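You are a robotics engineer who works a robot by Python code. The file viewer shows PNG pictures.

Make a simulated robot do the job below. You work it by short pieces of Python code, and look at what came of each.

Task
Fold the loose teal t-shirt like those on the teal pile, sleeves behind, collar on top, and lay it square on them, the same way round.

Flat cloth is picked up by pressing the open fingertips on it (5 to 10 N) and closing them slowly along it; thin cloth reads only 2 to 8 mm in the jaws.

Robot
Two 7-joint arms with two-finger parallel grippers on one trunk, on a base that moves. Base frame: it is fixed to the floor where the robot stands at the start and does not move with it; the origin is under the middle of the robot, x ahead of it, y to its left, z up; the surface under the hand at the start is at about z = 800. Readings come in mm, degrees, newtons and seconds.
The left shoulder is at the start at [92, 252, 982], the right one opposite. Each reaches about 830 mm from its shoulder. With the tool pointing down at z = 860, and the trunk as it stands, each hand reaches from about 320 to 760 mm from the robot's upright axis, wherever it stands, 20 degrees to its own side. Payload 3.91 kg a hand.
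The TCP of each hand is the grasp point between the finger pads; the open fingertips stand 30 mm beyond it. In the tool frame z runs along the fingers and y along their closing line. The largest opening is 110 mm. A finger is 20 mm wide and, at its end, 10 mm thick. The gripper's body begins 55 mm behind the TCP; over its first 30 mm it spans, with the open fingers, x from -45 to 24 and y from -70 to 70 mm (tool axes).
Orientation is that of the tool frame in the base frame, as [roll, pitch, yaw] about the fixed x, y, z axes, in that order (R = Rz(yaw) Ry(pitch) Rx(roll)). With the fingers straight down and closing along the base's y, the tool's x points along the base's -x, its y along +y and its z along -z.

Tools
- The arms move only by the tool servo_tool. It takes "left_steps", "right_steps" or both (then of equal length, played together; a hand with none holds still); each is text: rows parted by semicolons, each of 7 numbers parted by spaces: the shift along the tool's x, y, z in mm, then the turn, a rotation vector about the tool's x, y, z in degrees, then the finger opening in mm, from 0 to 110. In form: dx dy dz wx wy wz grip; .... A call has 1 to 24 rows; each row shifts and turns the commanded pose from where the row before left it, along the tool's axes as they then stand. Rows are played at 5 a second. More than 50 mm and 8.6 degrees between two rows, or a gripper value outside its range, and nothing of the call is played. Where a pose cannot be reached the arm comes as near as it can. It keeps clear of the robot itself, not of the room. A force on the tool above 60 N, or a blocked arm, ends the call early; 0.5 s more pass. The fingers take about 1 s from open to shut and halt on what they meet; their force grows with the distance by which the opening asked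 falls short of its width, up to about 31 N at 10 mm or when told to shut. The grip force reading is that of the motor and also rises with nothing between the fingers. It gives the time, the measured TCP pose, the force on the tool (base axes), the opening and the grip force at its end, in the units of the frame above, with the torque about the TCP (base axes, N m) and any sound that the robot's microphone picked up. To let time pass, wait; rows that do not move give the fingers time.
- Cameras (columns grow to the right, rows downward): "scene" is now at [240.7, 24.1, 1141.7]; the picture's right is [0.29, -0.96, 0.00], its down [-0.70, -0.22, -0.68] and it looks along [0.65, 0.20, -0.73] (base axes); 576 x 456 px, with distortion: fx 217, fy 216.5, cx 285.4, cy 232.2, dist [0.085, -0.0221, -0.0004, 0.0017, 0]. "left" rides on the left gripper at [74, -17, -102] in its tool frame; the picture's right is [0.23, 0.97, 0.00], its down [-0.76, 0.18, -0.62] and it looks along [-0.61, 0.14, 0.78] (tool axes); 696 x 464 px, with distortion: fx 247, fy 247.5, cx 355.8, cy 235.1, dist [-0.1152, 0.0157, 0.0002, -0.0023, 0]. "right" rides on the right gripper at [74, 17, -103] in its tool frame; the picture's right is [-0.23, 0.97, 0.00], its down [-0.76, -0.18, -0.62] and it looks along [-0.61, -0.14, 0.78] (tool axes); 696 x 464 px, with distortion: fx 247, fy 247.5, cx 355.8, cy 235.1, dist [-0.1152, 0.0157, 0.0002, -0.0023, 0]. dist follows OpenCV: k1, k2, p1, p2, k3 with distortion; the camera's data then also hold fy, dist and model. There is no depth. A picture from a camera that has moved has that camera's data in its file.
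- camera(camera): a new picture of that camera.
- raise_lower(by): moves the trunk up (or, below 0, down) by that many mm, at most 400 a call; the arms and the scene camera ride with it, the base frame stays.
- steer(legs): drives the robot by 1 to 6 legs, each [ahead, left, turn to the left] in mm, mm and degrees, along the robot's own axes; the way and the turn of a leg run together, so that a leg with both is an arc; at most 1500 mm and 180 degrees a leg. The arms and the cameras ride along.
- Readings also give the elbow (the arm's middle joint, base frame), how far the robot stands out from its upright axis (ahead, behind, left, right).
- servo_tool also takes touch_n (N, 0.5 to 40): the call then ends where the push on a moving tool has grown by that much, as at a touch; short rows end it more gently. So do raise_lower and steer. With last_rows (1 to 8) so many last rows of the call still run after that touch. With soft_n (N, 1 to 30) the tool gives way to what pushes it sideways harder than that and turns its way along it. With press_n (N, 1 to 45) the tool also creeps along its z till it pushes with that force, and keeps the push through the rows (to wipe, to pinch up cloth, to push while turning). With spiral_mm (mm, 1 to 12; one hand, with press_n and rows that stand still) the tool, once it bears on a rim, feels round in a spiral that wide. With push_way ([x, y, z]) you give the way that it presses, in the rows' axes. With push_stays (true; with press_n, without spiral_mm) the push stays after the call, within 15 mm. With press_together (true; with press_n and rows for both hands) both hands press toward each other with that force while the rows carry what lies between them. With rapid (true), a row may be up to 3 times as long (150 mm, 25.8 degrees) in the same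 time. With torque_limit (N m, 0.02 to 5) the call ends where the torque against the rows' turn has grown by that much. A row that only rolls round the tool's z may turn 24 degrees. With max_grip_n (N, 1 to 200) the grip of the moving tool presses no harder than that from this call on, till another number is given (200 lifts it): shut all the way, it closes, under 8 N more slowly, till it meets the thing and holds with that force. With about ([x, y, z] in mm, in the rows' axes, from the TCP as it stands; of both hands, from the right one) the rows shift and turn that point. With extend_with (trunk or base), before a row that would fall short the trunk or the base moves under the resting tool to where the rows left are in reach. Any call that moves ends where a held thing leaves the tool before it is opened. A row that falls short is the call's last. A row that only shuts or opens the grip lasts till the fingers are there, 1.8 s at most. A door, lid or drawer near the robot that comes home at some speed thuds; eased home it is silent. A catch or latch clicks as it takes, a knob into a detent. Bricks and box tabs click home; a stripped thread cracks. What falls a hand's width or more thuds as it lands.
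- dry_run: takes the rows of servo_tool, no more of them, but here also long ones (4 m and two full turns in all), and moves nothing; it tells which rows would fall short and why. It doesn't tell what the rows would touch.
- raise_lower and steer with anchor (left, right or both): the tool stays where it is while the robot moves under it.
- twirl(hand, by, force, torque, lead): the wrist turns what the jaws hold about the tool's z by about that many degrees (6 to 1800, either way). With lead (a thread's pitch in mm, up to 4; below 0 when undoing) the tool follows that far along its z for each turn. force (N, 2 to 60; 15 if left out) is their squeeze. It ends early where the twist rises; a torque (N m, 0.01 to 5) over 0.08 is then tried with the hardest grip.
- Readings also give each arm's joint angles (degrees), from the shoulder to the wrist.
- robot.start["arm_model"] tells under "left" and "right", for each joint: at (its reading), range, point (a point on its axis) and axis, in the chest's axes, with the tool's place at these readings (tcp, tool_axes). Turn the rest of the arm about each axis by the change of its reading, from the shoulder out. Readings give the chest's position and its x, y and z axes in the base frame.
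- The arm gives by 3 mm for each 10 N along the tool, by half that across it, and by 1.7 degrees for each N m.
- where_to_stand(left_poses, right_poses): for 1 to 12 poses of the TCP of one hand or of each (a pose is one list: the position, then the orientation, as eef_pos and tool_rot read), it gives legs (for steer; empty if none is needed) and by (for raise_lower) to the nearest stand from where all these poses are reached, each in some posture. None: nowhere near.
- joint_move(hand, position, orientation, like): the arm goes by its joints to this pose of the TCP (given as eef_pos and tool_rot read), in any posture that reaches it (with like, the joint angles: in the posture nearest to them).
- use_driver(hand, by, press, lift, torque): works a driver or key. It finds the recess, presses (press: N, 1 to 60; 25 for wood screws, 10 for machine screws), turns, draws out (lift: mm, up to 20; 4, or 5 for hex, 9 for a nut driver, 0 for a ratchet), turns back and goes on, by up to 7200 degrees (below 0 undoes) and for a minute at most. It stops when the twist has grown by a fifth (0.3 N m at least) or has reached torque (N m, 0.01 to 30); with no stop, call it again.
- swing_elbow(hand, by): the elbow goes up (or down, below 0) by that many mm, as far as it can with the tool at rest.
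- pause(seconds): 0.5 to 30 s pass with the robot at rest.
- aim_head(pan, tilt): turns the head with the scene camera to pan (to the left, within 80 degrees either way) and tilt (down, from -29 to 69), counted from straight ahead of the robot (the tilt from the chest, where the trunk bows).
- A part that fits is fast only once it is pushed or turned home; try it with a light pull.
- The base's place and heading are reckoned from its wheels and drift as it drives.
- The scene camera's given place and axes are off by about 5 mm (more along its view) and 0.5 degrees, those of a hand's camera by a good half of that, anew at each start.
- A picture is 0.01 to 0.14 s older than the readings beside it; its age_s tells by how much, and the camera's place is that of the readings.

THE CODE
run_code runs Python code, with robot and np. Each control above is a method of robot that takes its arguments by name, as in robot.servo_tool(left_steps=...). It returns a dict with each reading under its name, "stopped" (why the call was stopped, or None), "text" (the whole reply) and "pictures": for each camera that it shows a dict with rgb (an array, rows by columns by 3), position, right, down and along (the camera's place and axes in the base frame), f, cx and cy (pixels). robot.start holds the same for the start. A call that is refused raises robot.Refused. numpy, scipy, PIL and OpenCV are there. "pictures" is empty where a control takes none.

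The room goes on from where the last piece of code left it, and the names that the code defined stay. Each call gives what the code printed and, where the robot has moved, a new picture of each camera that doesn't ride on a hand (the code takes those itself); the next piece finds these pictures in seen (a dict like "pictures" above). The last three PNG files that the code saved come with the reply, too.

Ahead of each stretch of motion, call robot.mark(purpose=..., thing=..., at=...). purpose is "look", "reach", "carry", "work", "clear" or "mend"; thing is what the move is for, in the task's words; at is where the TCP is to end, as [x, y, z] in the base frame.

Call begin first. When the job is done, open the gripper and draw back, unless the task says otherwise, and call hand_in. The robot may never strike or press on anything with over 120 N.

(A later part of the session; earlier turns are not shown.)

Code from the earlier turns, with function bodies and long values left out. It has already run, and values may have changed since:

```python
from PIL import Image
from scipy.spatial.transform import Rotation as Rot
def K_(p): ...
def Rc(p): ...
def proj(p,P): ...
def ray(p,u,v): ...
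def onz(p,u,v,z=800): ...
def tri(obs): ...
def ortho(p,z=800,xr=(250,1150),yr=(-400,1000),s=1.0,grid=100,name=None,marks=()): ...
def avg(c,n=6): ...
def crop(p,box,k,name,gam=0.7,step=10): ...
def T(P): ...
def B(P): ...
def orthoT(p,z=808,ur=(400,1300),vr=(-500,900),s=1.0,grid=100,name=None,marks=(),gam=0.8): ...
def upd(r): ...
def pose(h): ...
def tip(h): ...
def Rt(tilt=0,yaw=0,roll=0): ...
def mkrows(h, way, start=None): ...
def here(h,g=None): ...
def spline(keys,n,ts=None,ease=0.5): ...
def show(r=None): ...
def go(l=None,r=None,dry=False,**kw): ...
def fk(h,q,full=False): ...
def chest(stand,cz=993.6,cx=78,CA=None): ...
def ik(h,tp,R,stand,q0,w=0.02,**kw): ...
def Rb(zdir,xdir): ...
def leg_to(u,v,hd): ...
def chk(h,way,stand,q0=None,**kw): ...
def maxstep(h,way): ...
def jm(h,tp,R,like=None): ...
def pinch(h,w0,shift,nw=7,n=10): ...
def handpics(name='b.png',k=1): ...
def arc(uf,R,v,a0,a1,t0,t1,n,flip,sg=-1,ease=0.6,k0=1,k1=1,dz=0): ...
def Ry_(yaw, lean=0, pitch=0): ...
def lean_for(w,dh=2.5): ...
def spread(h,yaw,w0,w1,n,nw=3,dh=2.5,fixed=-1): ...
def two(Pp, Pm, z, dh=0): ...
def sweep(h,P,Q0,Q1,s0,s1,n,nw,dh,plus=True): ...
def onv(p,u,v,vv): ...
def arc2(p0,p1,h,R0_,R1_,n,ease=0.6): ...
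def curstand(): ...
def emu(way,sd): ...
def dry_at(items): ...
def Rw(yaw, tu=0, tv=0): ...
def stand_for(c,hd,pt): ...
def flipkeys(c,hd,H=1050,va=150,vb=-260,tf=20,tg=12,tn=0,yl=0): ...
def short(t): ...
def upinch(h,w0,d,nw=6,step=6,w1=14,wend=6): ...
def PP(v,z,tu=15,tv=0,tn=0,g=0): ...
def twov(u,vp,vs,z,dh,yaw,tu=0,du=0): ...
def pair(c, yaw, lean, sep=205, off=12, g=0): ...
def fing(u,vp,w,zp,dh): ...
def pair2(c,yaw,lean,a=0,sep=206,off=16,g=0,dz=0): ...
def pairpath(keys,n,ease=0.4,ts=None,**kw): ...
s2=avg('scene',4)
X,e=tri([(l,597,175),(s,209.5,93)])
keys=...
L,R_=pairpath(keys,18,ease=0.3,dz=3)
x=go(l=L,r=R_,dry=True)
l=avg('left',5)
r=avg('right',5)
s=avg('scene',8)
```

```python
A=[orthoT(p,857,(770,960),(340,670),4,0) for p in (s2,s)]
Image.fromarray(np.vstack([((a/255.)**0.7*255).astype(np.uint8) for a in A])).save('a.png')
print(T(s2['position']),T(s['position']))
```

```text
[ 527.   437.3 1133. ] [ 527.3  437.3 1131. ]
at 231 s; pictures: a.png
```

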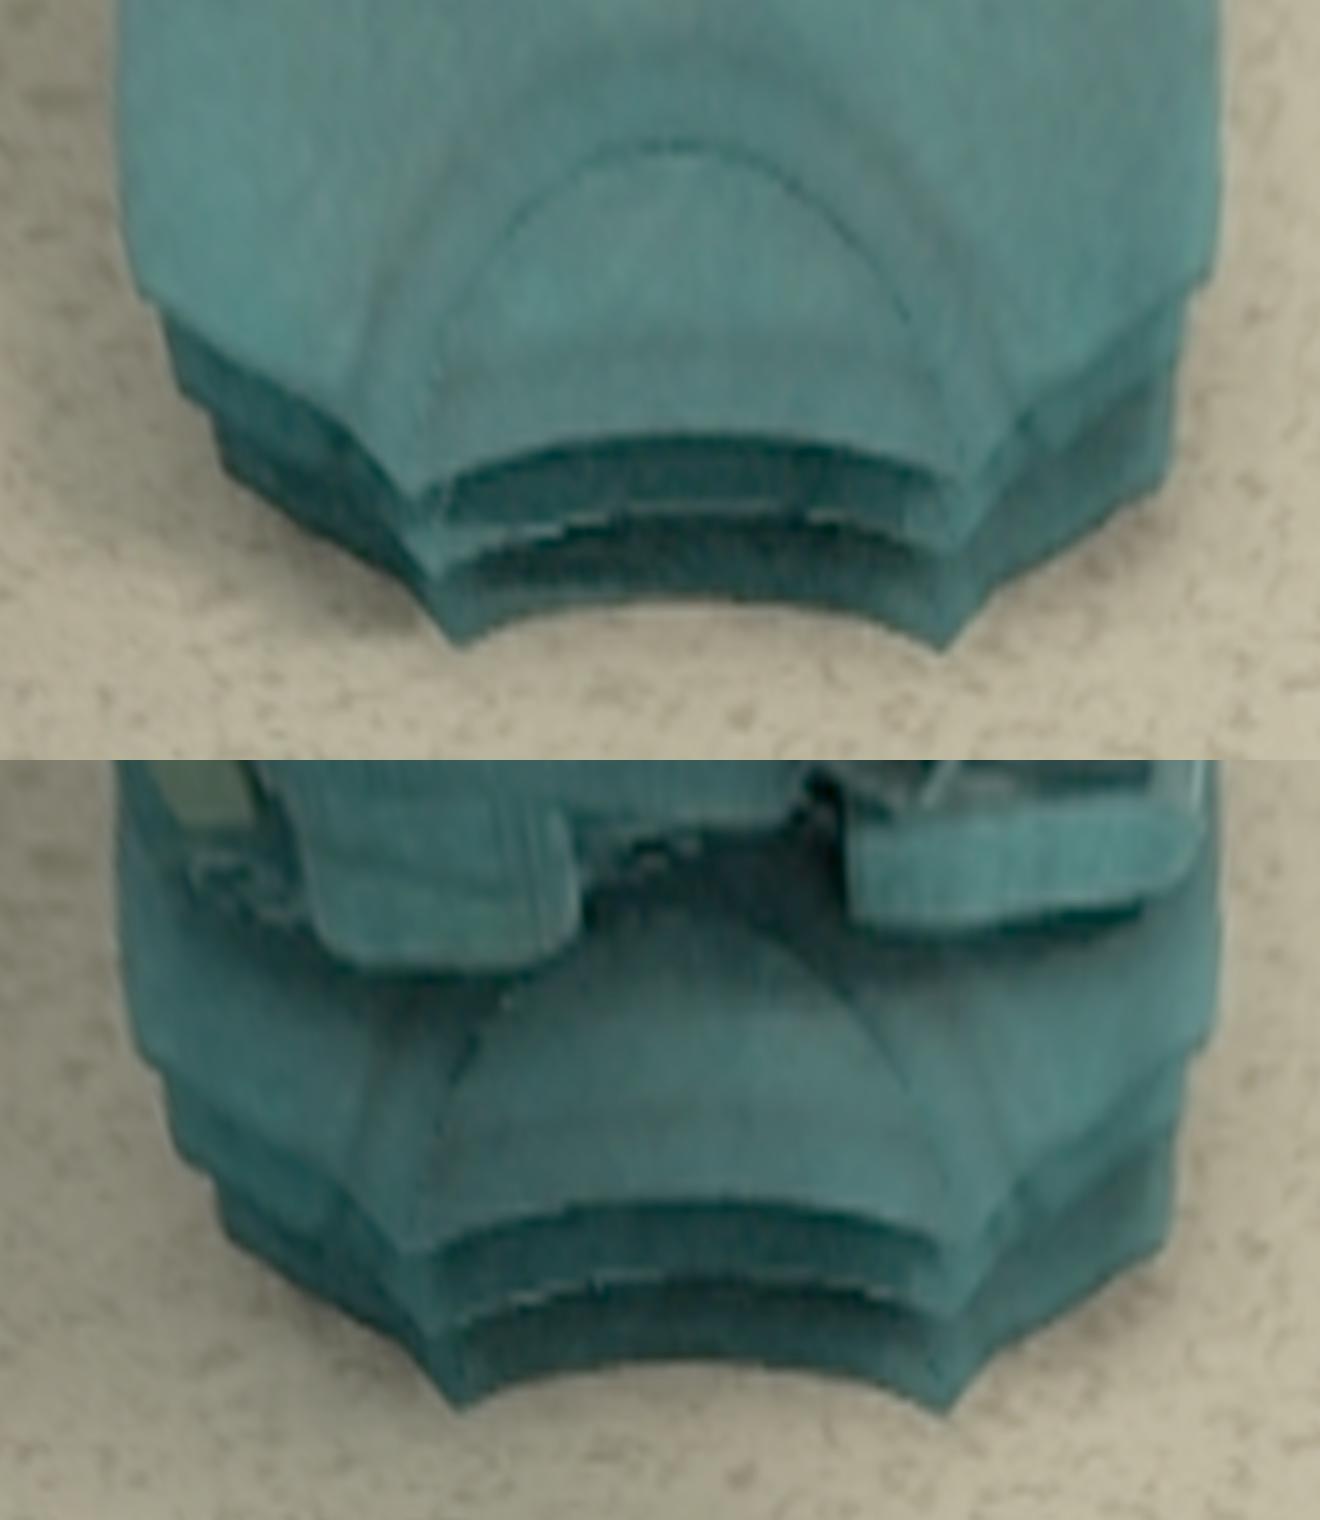

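```python
RZ90=Rot.from_euler('z',-90,degrees=True).as_matrix()
def fu(h,uf,v,w,zf,dh,yaw=0,side=0):
    # far finger centre at (uf,v,zf); near finger w+10 toward the robot and dh lower
    s_=w+10; ln=np.degrees(np.arcsin(dh/s_)); Ry=Rot.from_euler('z',yaw,degrees=True).as_matrix()
    R=Ry@RZ90@Rw(0 if h=='left' else -180,side,ln)
    return (np.array([uf,v,zf])+Ry@np.array([-np.sqrt(s_**2-dh**2)/2,0,-dh/2]),R,w)
tl,tr=tip('left'),tip('right')
ws=(13,18,23,28,33,38,43,48)
L=[fu('left',tl[0]+9.1,tl[1],w,tl[2]+0.3,min(7,0.2*(w-8))) for w in ws]
R_=[fu('right',tr[0]+8.5,tr[1],w,tr[2]+1.0,min(7,0.18*(w-8))) for w in ws]
x=go(l=L,r=R_,dry=True)
if 'short' not in x['text']:
    robot.mark(purpose='work',thing='loose teal t-shirt',at=B(L[-1][0]+np.array([0,0,30])).tolist())
    go(l=L,r=R_,press_n=2.5)
    l,r=handpics()
    s=avg('scene',4); crop(s,(170,70,350,220),6,'a.png',0.55,10)
```

```text
every row is in reach
stopped: None | t 232.8
left tip [900.8 594.3 870.9] z [0.12, 0.0, -0.99] w 48.0 gf 0.8 F [1.5 0.7 1.2] elb [ 682.3  819.1 1005.1] q [130.6, 27.7, -76.1, 83.0, 85.7, -102.1, -35.8]
right tip [915.9 388.2 878. ] z [0.11, 0.0, -0.99] w 48.0 gf 0.4 F [1.6 0.  1.9] elb [ 713.  153. 1004.] q [129.9, 10.6, -72.5, 68.9, -99.5, 104.4, 146.9]
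base [288.8 435.7] 0.5 chest [363.3 435.9 990. ]
["left joints allow a turn about the tool's z of: [130.0, -210.0]", "right joints allow a turn about the tool's z of: [20.0, -320.0]"]
at 233 s; pictures: scene, b.png, a.png
```

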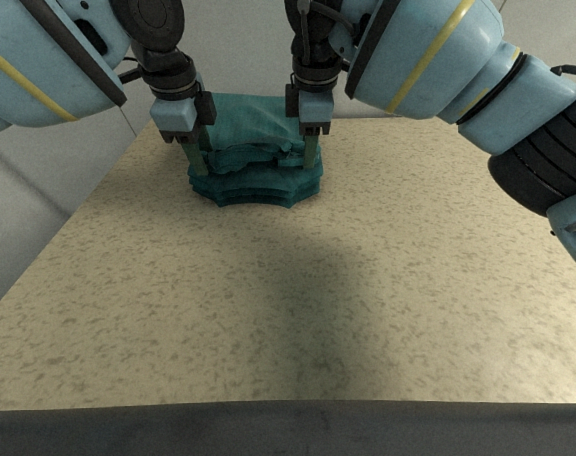

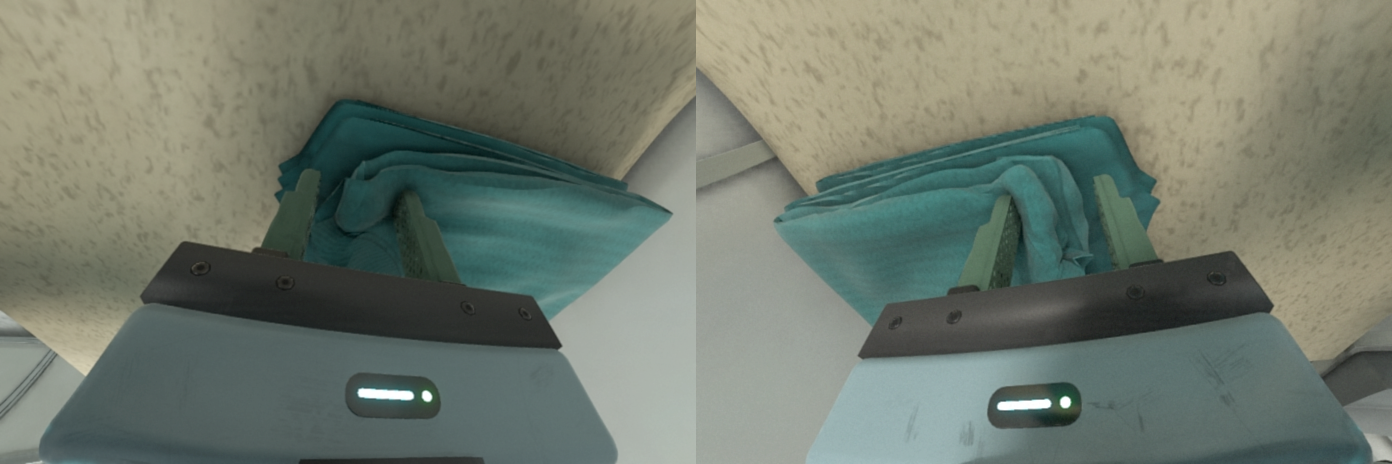

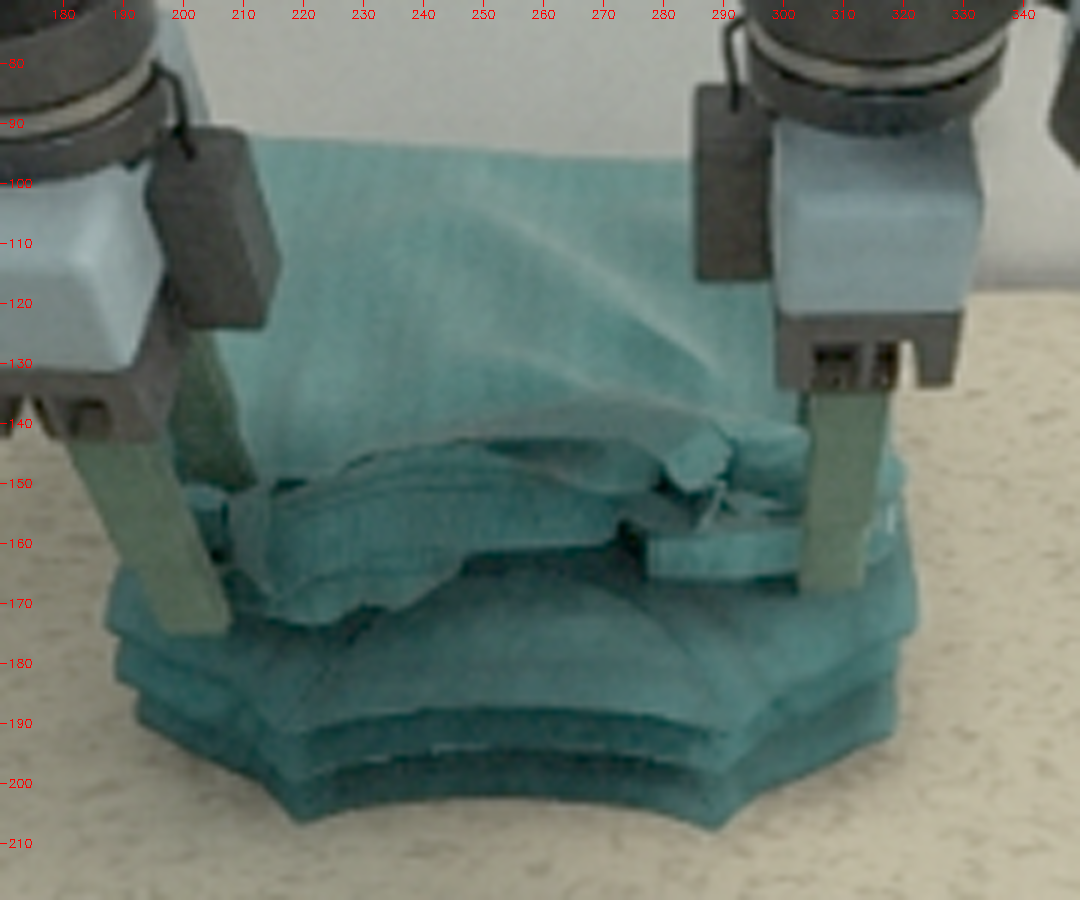

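```python
l=avg('left',5);r=avg('right',5);s=avg('scene',8)
crop(r,(260,130,450,290),6,'a.png',0.5,10)
crop(l,(280,130,470,290),6,'b.png',0.5,10)
crop(s,(185,125,330,195),9,'c.png',0.45,10)
```

```text
at 233 s; pictures: a.png, b.png, c.png
```

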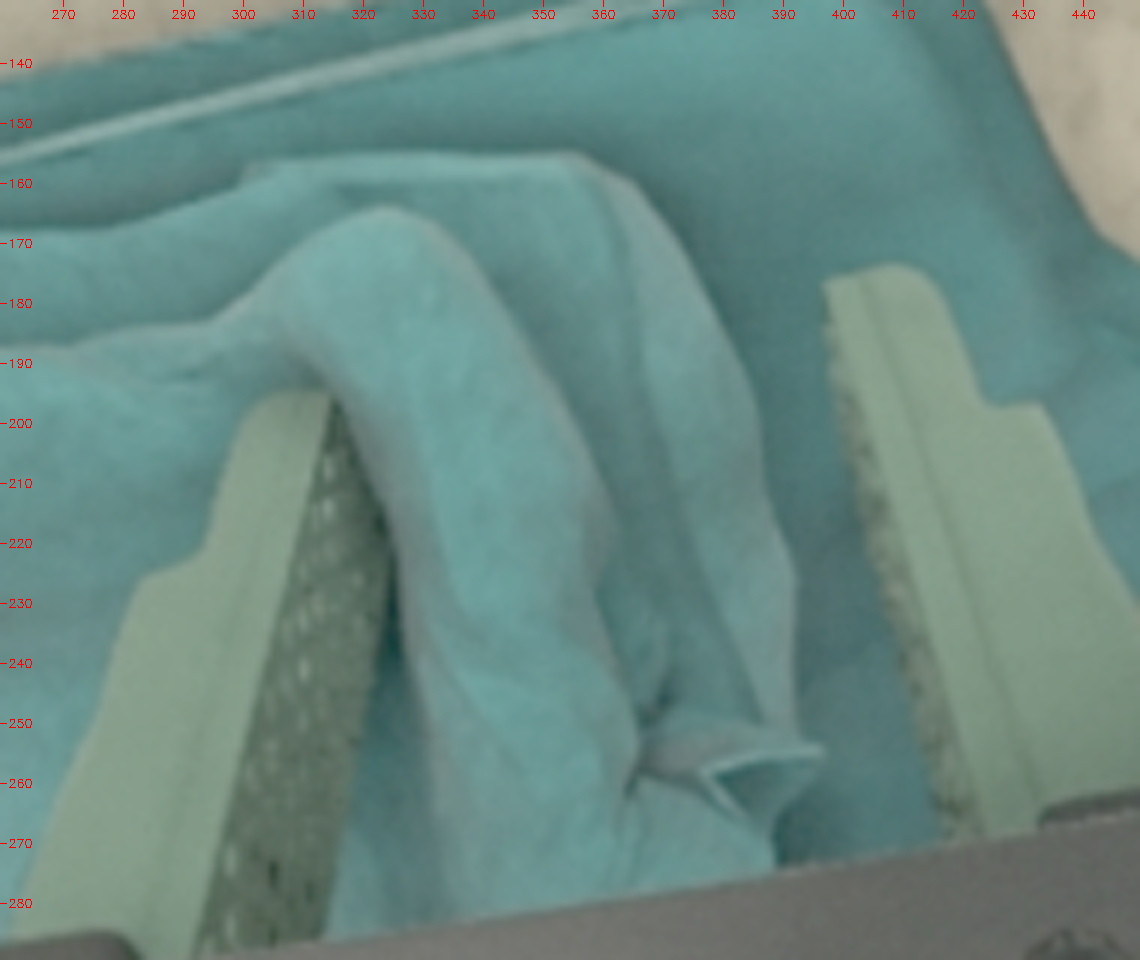

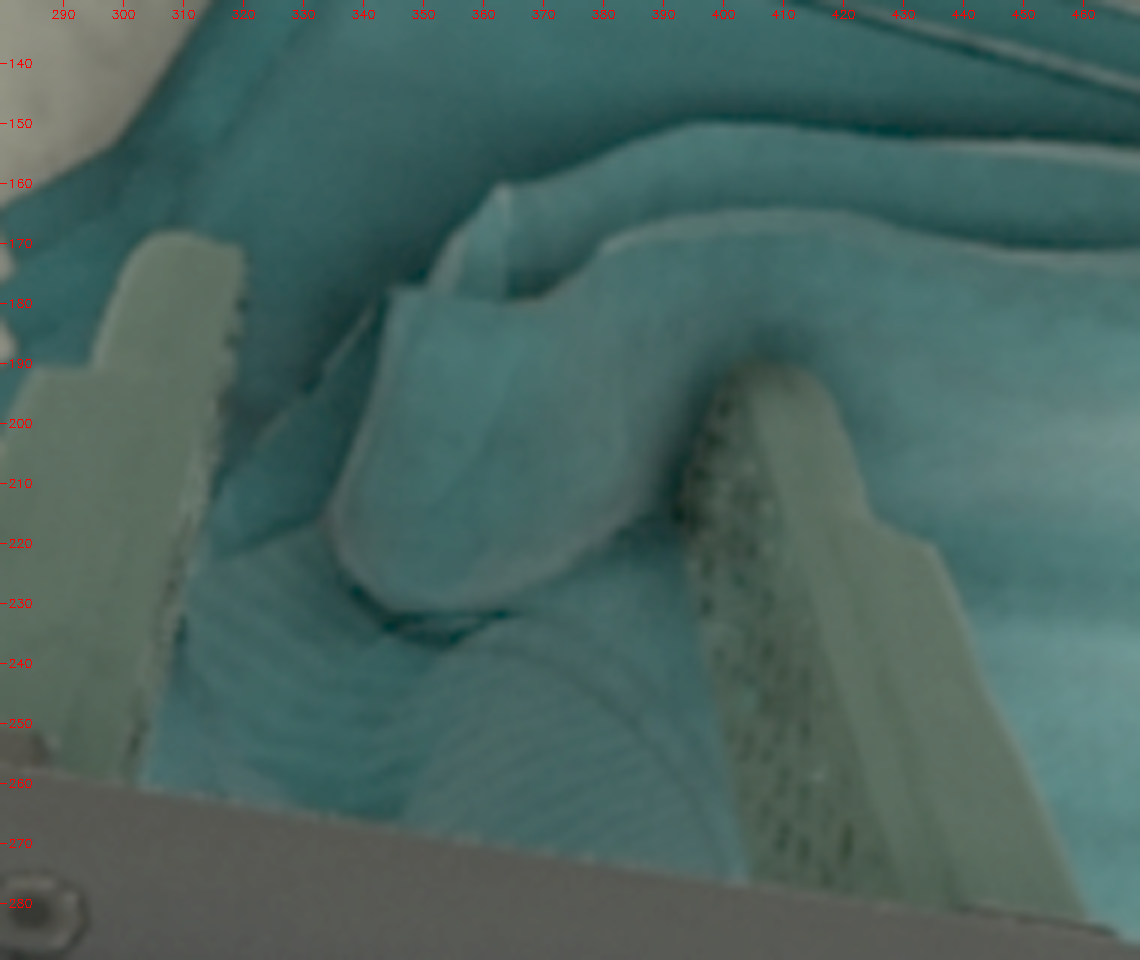

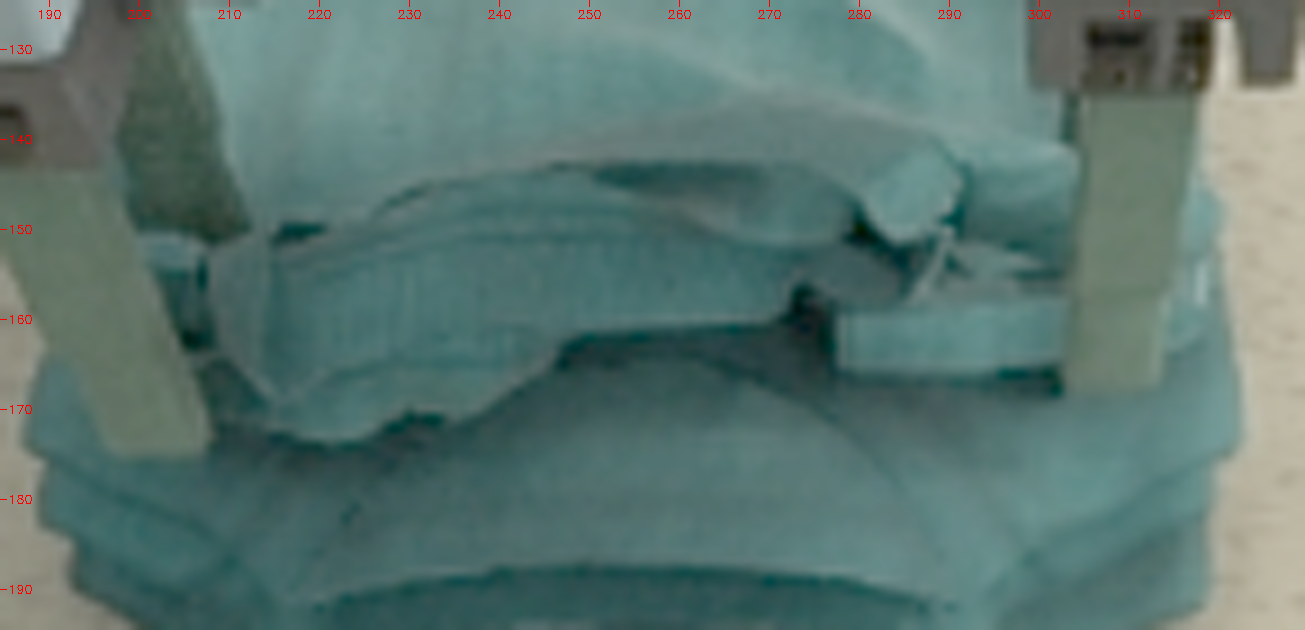

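```python
L=[fu('left',929,594,48,890,7),fu('left',929,594,46,912,6),fu('left',926,590,42,935,5),fu('left',920,585,38,948,4)]
R_=[fu('right',945,388,48,896,7),fu('right',945,388,46,918,6),fu('right',940,393,42,938,5),fu('right',932,400,38,950,4)]
x=go(l=L,r=R_,dry=True)
if 'short' not in x['text']:
    robot.mark(purpose='mend',thing='collar of the loose teal t-shirt',at=B(L[-1][0]+np.array([0,0,30])).tolist())
    go(l=L,r=R_)
    l,r=handpics()
    s=avg('scene',6); crop(s,(170,70,350,220),6,'a.png',0.5,10)
    A=[orthoT(p,878,(810,1060),(330,670),2.4,50,gam=0.6) for p in (l,r)]
    Image.fromarray(np.hstack(A)).save('c.png')
```

```text
every row is in reach
stopped: None | t 234.9
left tip [896.4 585.8 945.9] z [0.08, -0.0, -1.0] w 37.8 gf 0.1 F [1.1 0.8 0. ] elb [ 677.5  799.7 1071.9] q [143.2, 24.3, -83.3, 74.8, 97.6, -103.8, -38.7]
right tip [907.6 401.2 947.7] z [0.08, -0.0, -1.0] w 38.0 gf 0.0 F [ 0.2  0.1 -0.6] elb [ 700.8  174.7 1077. ] q [143.3, 7.1, -82.7, 59.9, -84.1, 103.5, 144.6]
base [288.7 435.7] 0.5 chest [362.4 435.8 991.1]
["left joints allow a turn about the tool's z of: [130.0, -210.0]", "right joints allow a turn about the tool's z of: [30.0, -310.0]"]
at 235 s; pictures: scene, b.png, a.png, c.png
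```

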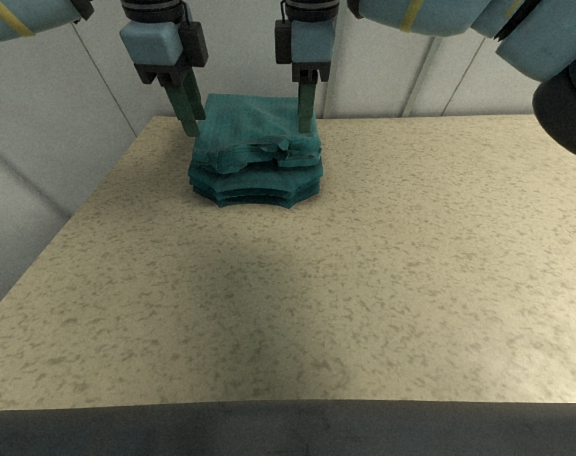

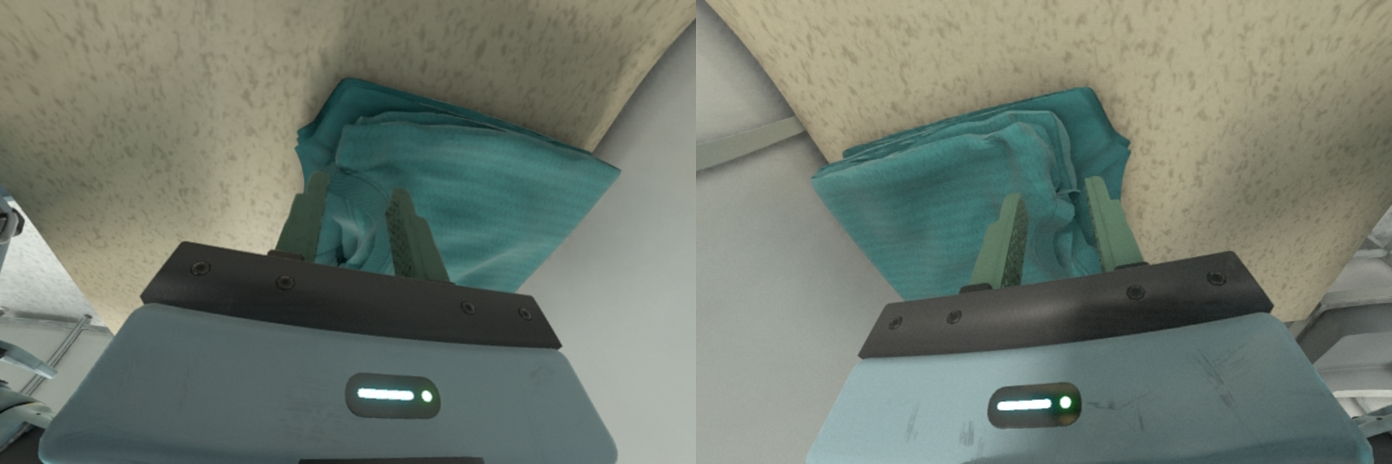

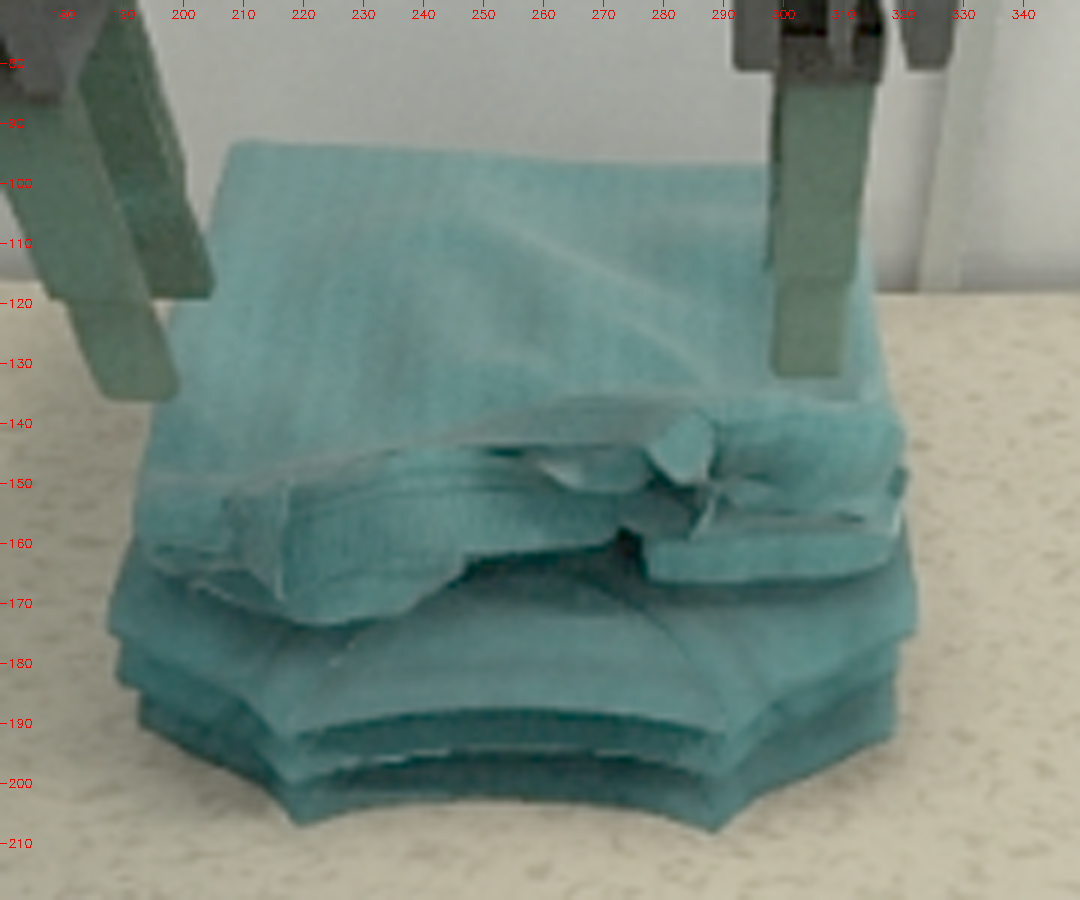

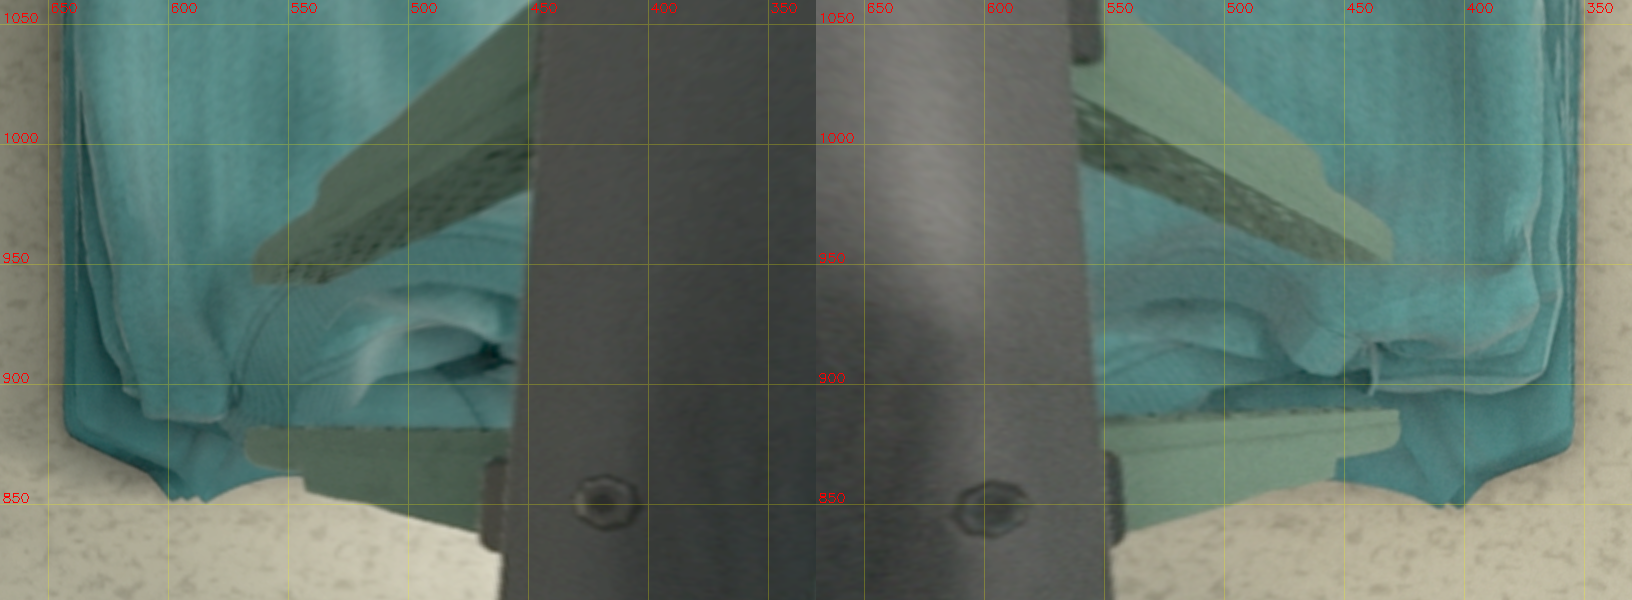

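```python
l=avg('left',8);r=avg('right',8);s=avg('scene',10)
def crop2(p,box,k,name,step=10,lo=1,hi=99.5):
    x0,y0,x1,y1=box
    g=p['rgb'][y0:y1,x0:x1].astype(float); a,b=np.percentile(g[...,1],[lo,hi])
    q=dict(p); q['rgb']=np.clip((p['rgb'].astype(float)-a*0.6)/(b-a*0.6)*255,0,255).astype(np.uint8)
    crop(q,box,k,name,0.9,step)
crop2(r,(300,110,410,280),7,'a.png')
crop2(l,(305,110,415,280),7,'b.png')
crop2(s,(190,128,325,180),11,'c.png')
```

```text
at 235 s; pictures: a.png, b.png, c.png
```

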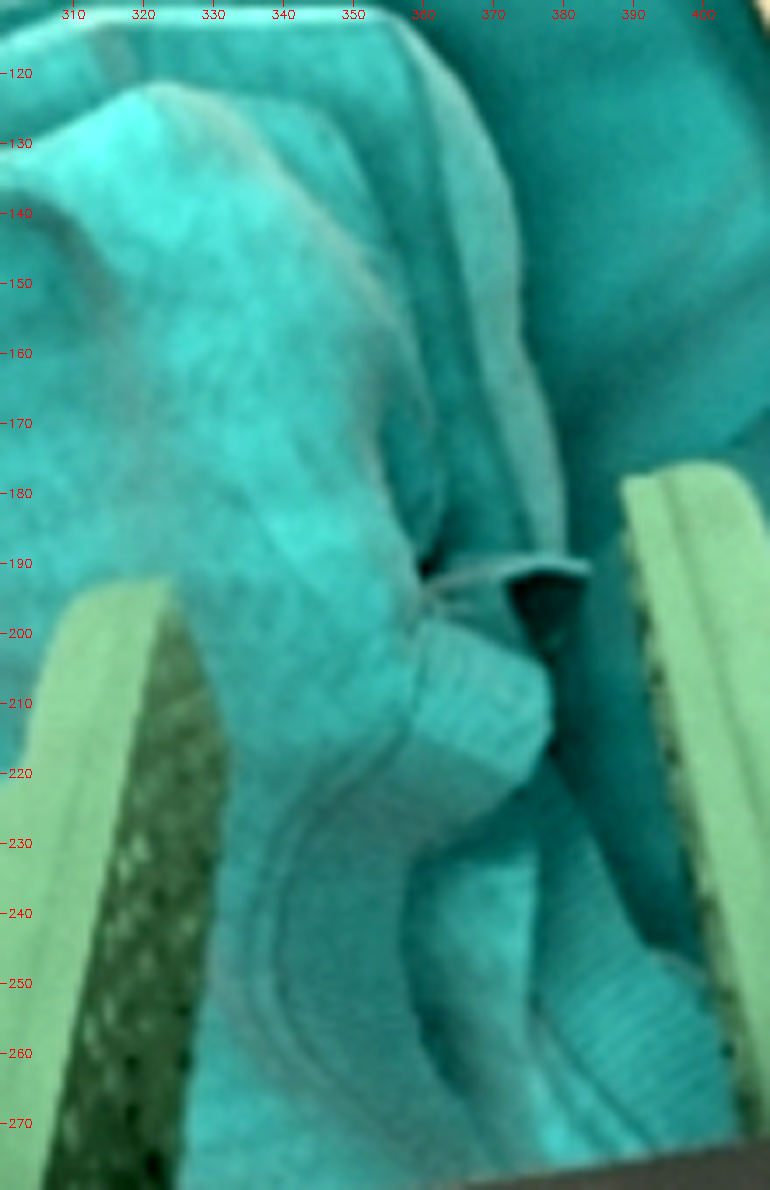

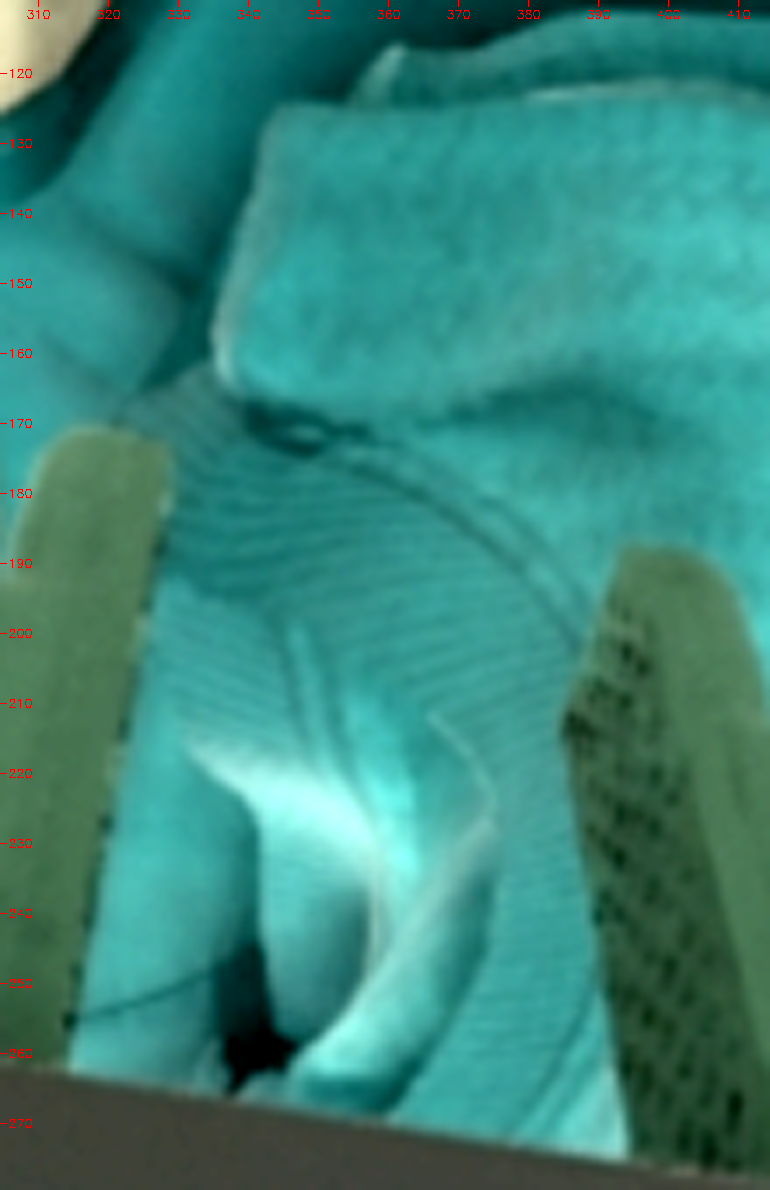

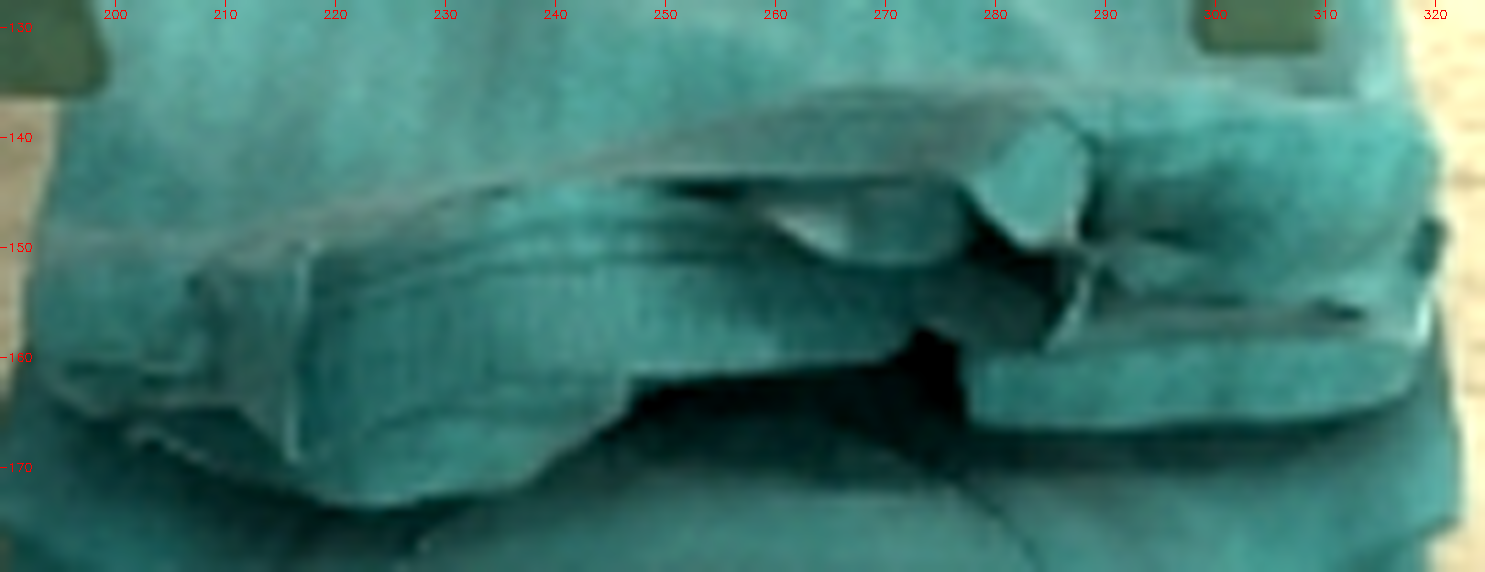

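```python
pts=[('fin tip',[(r,383.5,191),(s,285,159)]),('fin tip b',[(r,383.5,191),(s,287.5,155)]),('fin root',[(r,360,194),(s,288,149)]),('rib knee',[(r,378,209),(s,284,150)]),('rib knee2',[(r,374,221),(s,277.5,144)]),('rib seam',[(r,359,212),(s,284,138.5)]),
('shoulder corner R',[(r,346,125),(s,317,155)]),('hem loop R outer',[(r,357,112),(s,319,159)]),('hem loop inner',[(r,380,188),(s,278,163)]),
('L shoulder',[(l,344,125),(s,194,161)]),('L junction',[(l,336,163),(s,208,160)]),('L hem',[(l,361,116),(s,193,160)])]
for nm,o in pts:
    X,e=tri(o);print(nm,T(X).round(0),np.round(e,1))
print(T(onz(s,216,169.5,875)).round(0))
for nm,o in [('pile shoulder R',[(r,393,88),(s,322,174)]),('pile tip R',[(r,434,147),(s,290,192)]),('pile shoulder L',[(l,345,82),(s,188,174)])]:
    X,e=tri(o);print(nm,T(X).round(0),np.round(e,1))
```

```text
fin tip [896. 439. 886.] [3.6 3.6]
fin tip b [896. 434. 895.] [3.7 3.7]
fin root [916. 433. 895.] [3.6 3.6]
rib knee [901. 443. 903.] [1.1 1.1]
rib knee2 [907. 453. 910.] [3.7 3.7]
rib seam [917. 440. 914.] [4.8 4.8]
shoulder corner R [914. 377. 884.] [2.6 2.6]
hem loop R outer [905. 371. 881.] [4.3 4.3]
hem loop inner [902. 449. 871.] [8.3 8.3]
L shoulder [886. 612. 889.] [0.3 0.3]
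L junction [884. 584. 893.] [0.5 0.5]
L hem [898. 619. 882.] [0.6 0.6]
[880. 574. 875.]
pile shoulder R [876. 364. 868.] [6.2 6.2]
pile tip R [845. 425. 848.] [6.9 6.9]
pile shoulder L [884. 636. 859.] [2.6 2.6]
at 235 s; pictures: none, as the robot has not moved
```

```python
k0=here('right',38)
keys=[k0,(np.array([895,418,942.]),Rw(135,10,0),34),(np.array([889,433,917.]),Rw(180,15,0),30)]
R_=spline(keys,14,ts=[0,1,2],ease=0.3)
print(maxstep('right',R_))
x=go(r=R_,dry=True)
if 'short' not in x['text']:
    robot.mark(purpose='mend',thing='collar of the loose teal t-shirt',at=B((890,434,910)).tolist())
    go(r=R_)
    l=avg('left',5);r=avg('right',6);s=avg('scene',6)
    crop2(r,(250,90,470,280),5,'a.png')
    crop2(s,(190,110,335,190),8,'c.png')
    orthoT(r,890,(830,990),(350,560),5,20,'b.png',gam=0.6)
```

```text
(np.float64(4.9), np.float64(7.4))
every row is in reach
stopped: None | t 238.2
left tip [896.3 585.8 946.1] z [0.08, -0.0, -1.0] w 37.8 gf 0.0 F [1.1 0.8 0. ] elb [ 677.5  799.7 1071.9] q [143.2, 24.3, -83.3, 74.9, 97.6, -103.8, -38.7]
right tip [889.5 432.4 916.6] z [0.26, -0.0, -0.97] w 32.0 gf 0.0 F [-0.1 -0.2  0. ] elb [ 703.5  160.2 1064. ] q [141.0, 9.7, -83.8, 77.5, -92.2, 96.0, 68.3]
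base [288.7 435.7] 0.5 chest [362.4 435.8 991.1]
["right joints allow a turn about the tool's z of: [100.0, -240.0]"]
at 238 s; pictures: scene, a.png, c.png, b.png
```

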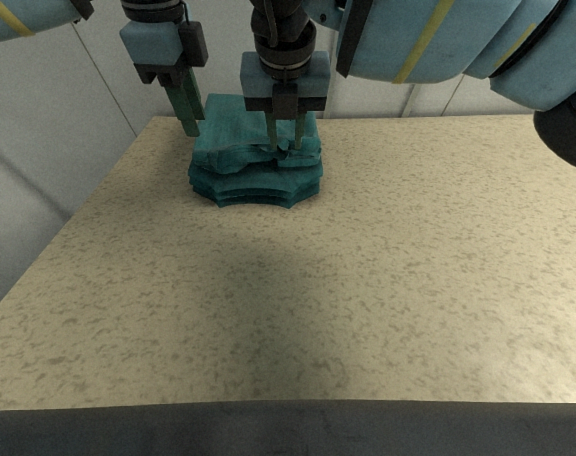

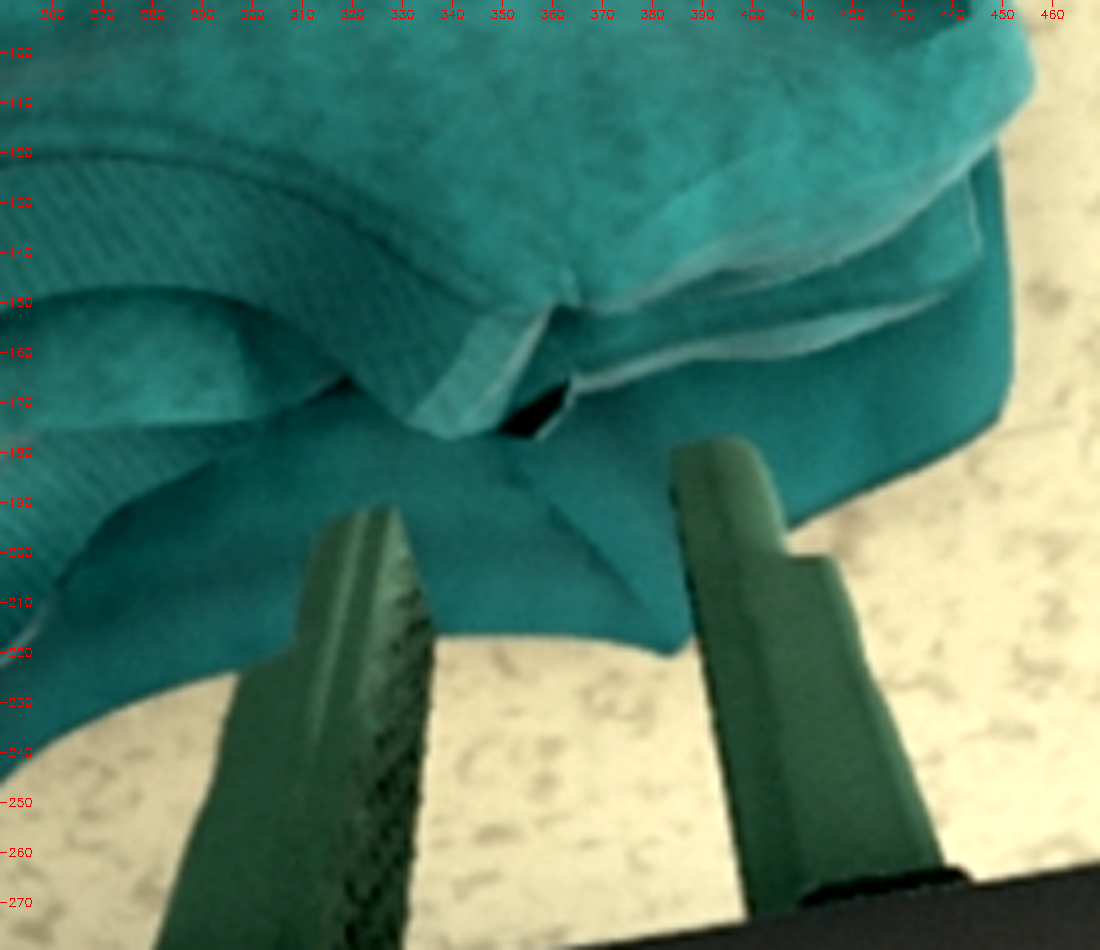

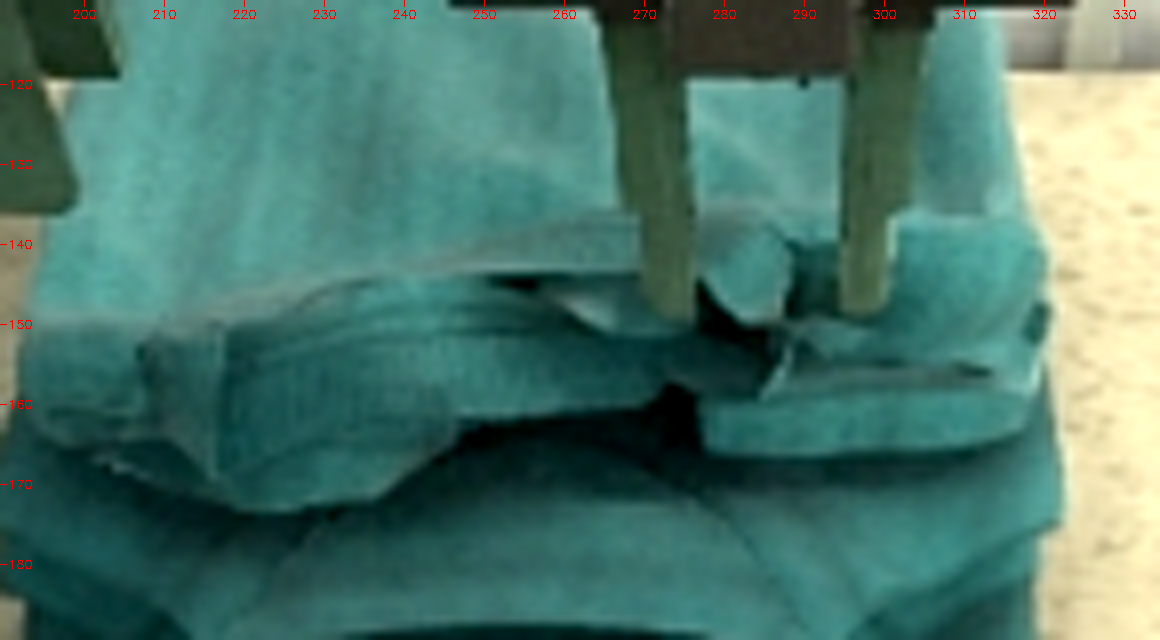

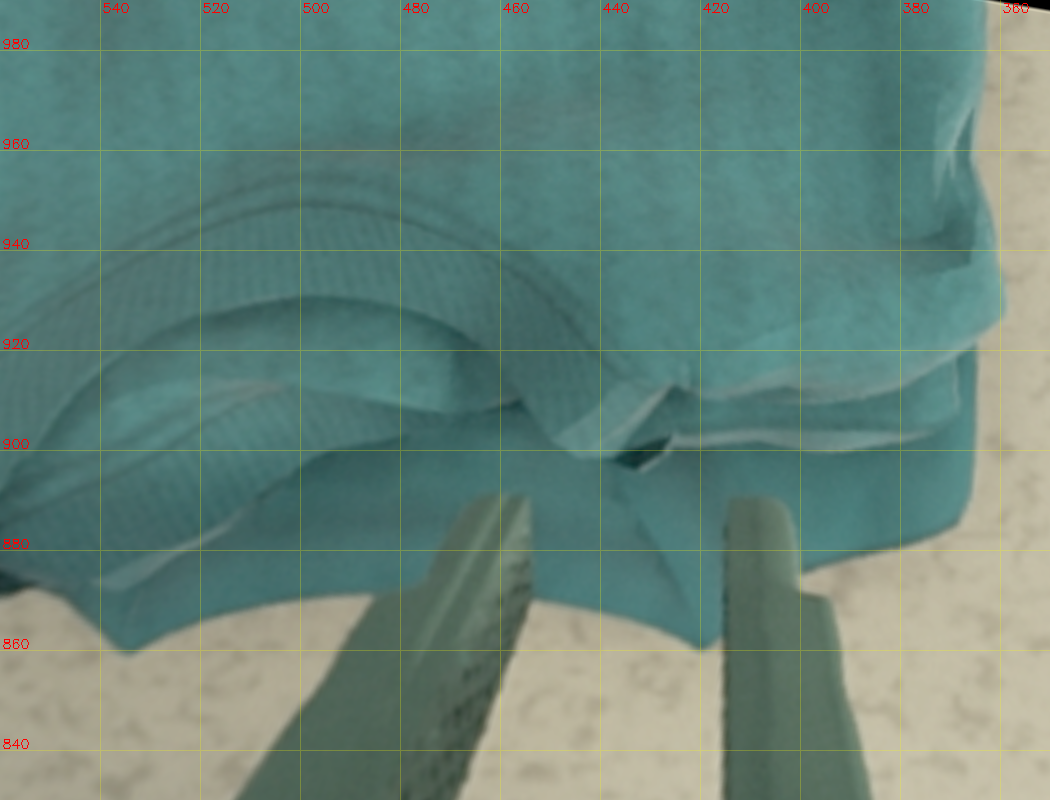

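```python
X,e=tri([(r,358,177),(s,285,159)]);print(T(X).round(1),e)
Rr=Rw(180,15,0)
R_=[(np.array([892,433.5,905.]),Rr,36),(np.array([895,434,893.]),Rr,36),(np.array([898,434,885.]),Rr,35),(np.array([899,434,882.]),Rr,30),(np.array([899,434,882.]),Rr,20),(np.array([899,434,882.]),Rr,12),(np.array([899,434,882.]),Rr,0)]
robot.mark(purpose='mend',thing='collar of the loose teal t-shirt',at=B((891,434,911)).tolist())
go(r=R_)
l=avg('left',5);r=avg('right',6);s=avg('scene',6)
crop2(r,(250,90,470,280),5,'a.png')
crop2(s,(190,110,335,190),8,'c.png')
crop2(l,(280,110,430,280),6,'b.png')
```

```text
[895.8 436.6 888.6] [np.float64(5.1671838374015575), np.float64(5.167183837401664)]
stopped: None | t 240.5
left tip [896.2 585.8 946.1] z [0.08, -0.0, -1.0] w 37.8 gf 0.0 F [1.1 0.8 0. ] elb [ 677.5  799.7 1071.9] q [143.2, 24.3, -83.3, 74.9, 97.6, -103.8, -38.7]
right tip [898.3 433.9 882.3] z [0.26, 0.0, -0.97] w 1.5 gf 30.8 F [-0.1  0.1 -0.3] elb [ 707.8  160.  1044.8] q [137.9, 9.7, -85.6, 77.5, -94.7, 93.0, 67.7]
base [288.7 435.7] 0.5 chest [362.4 435.8 991.1]
["right joints allow a turn about the tool's z of: [100.0, -240.0]"]
at 241 s; pictures: scene, a.png, c.png, b.png
```

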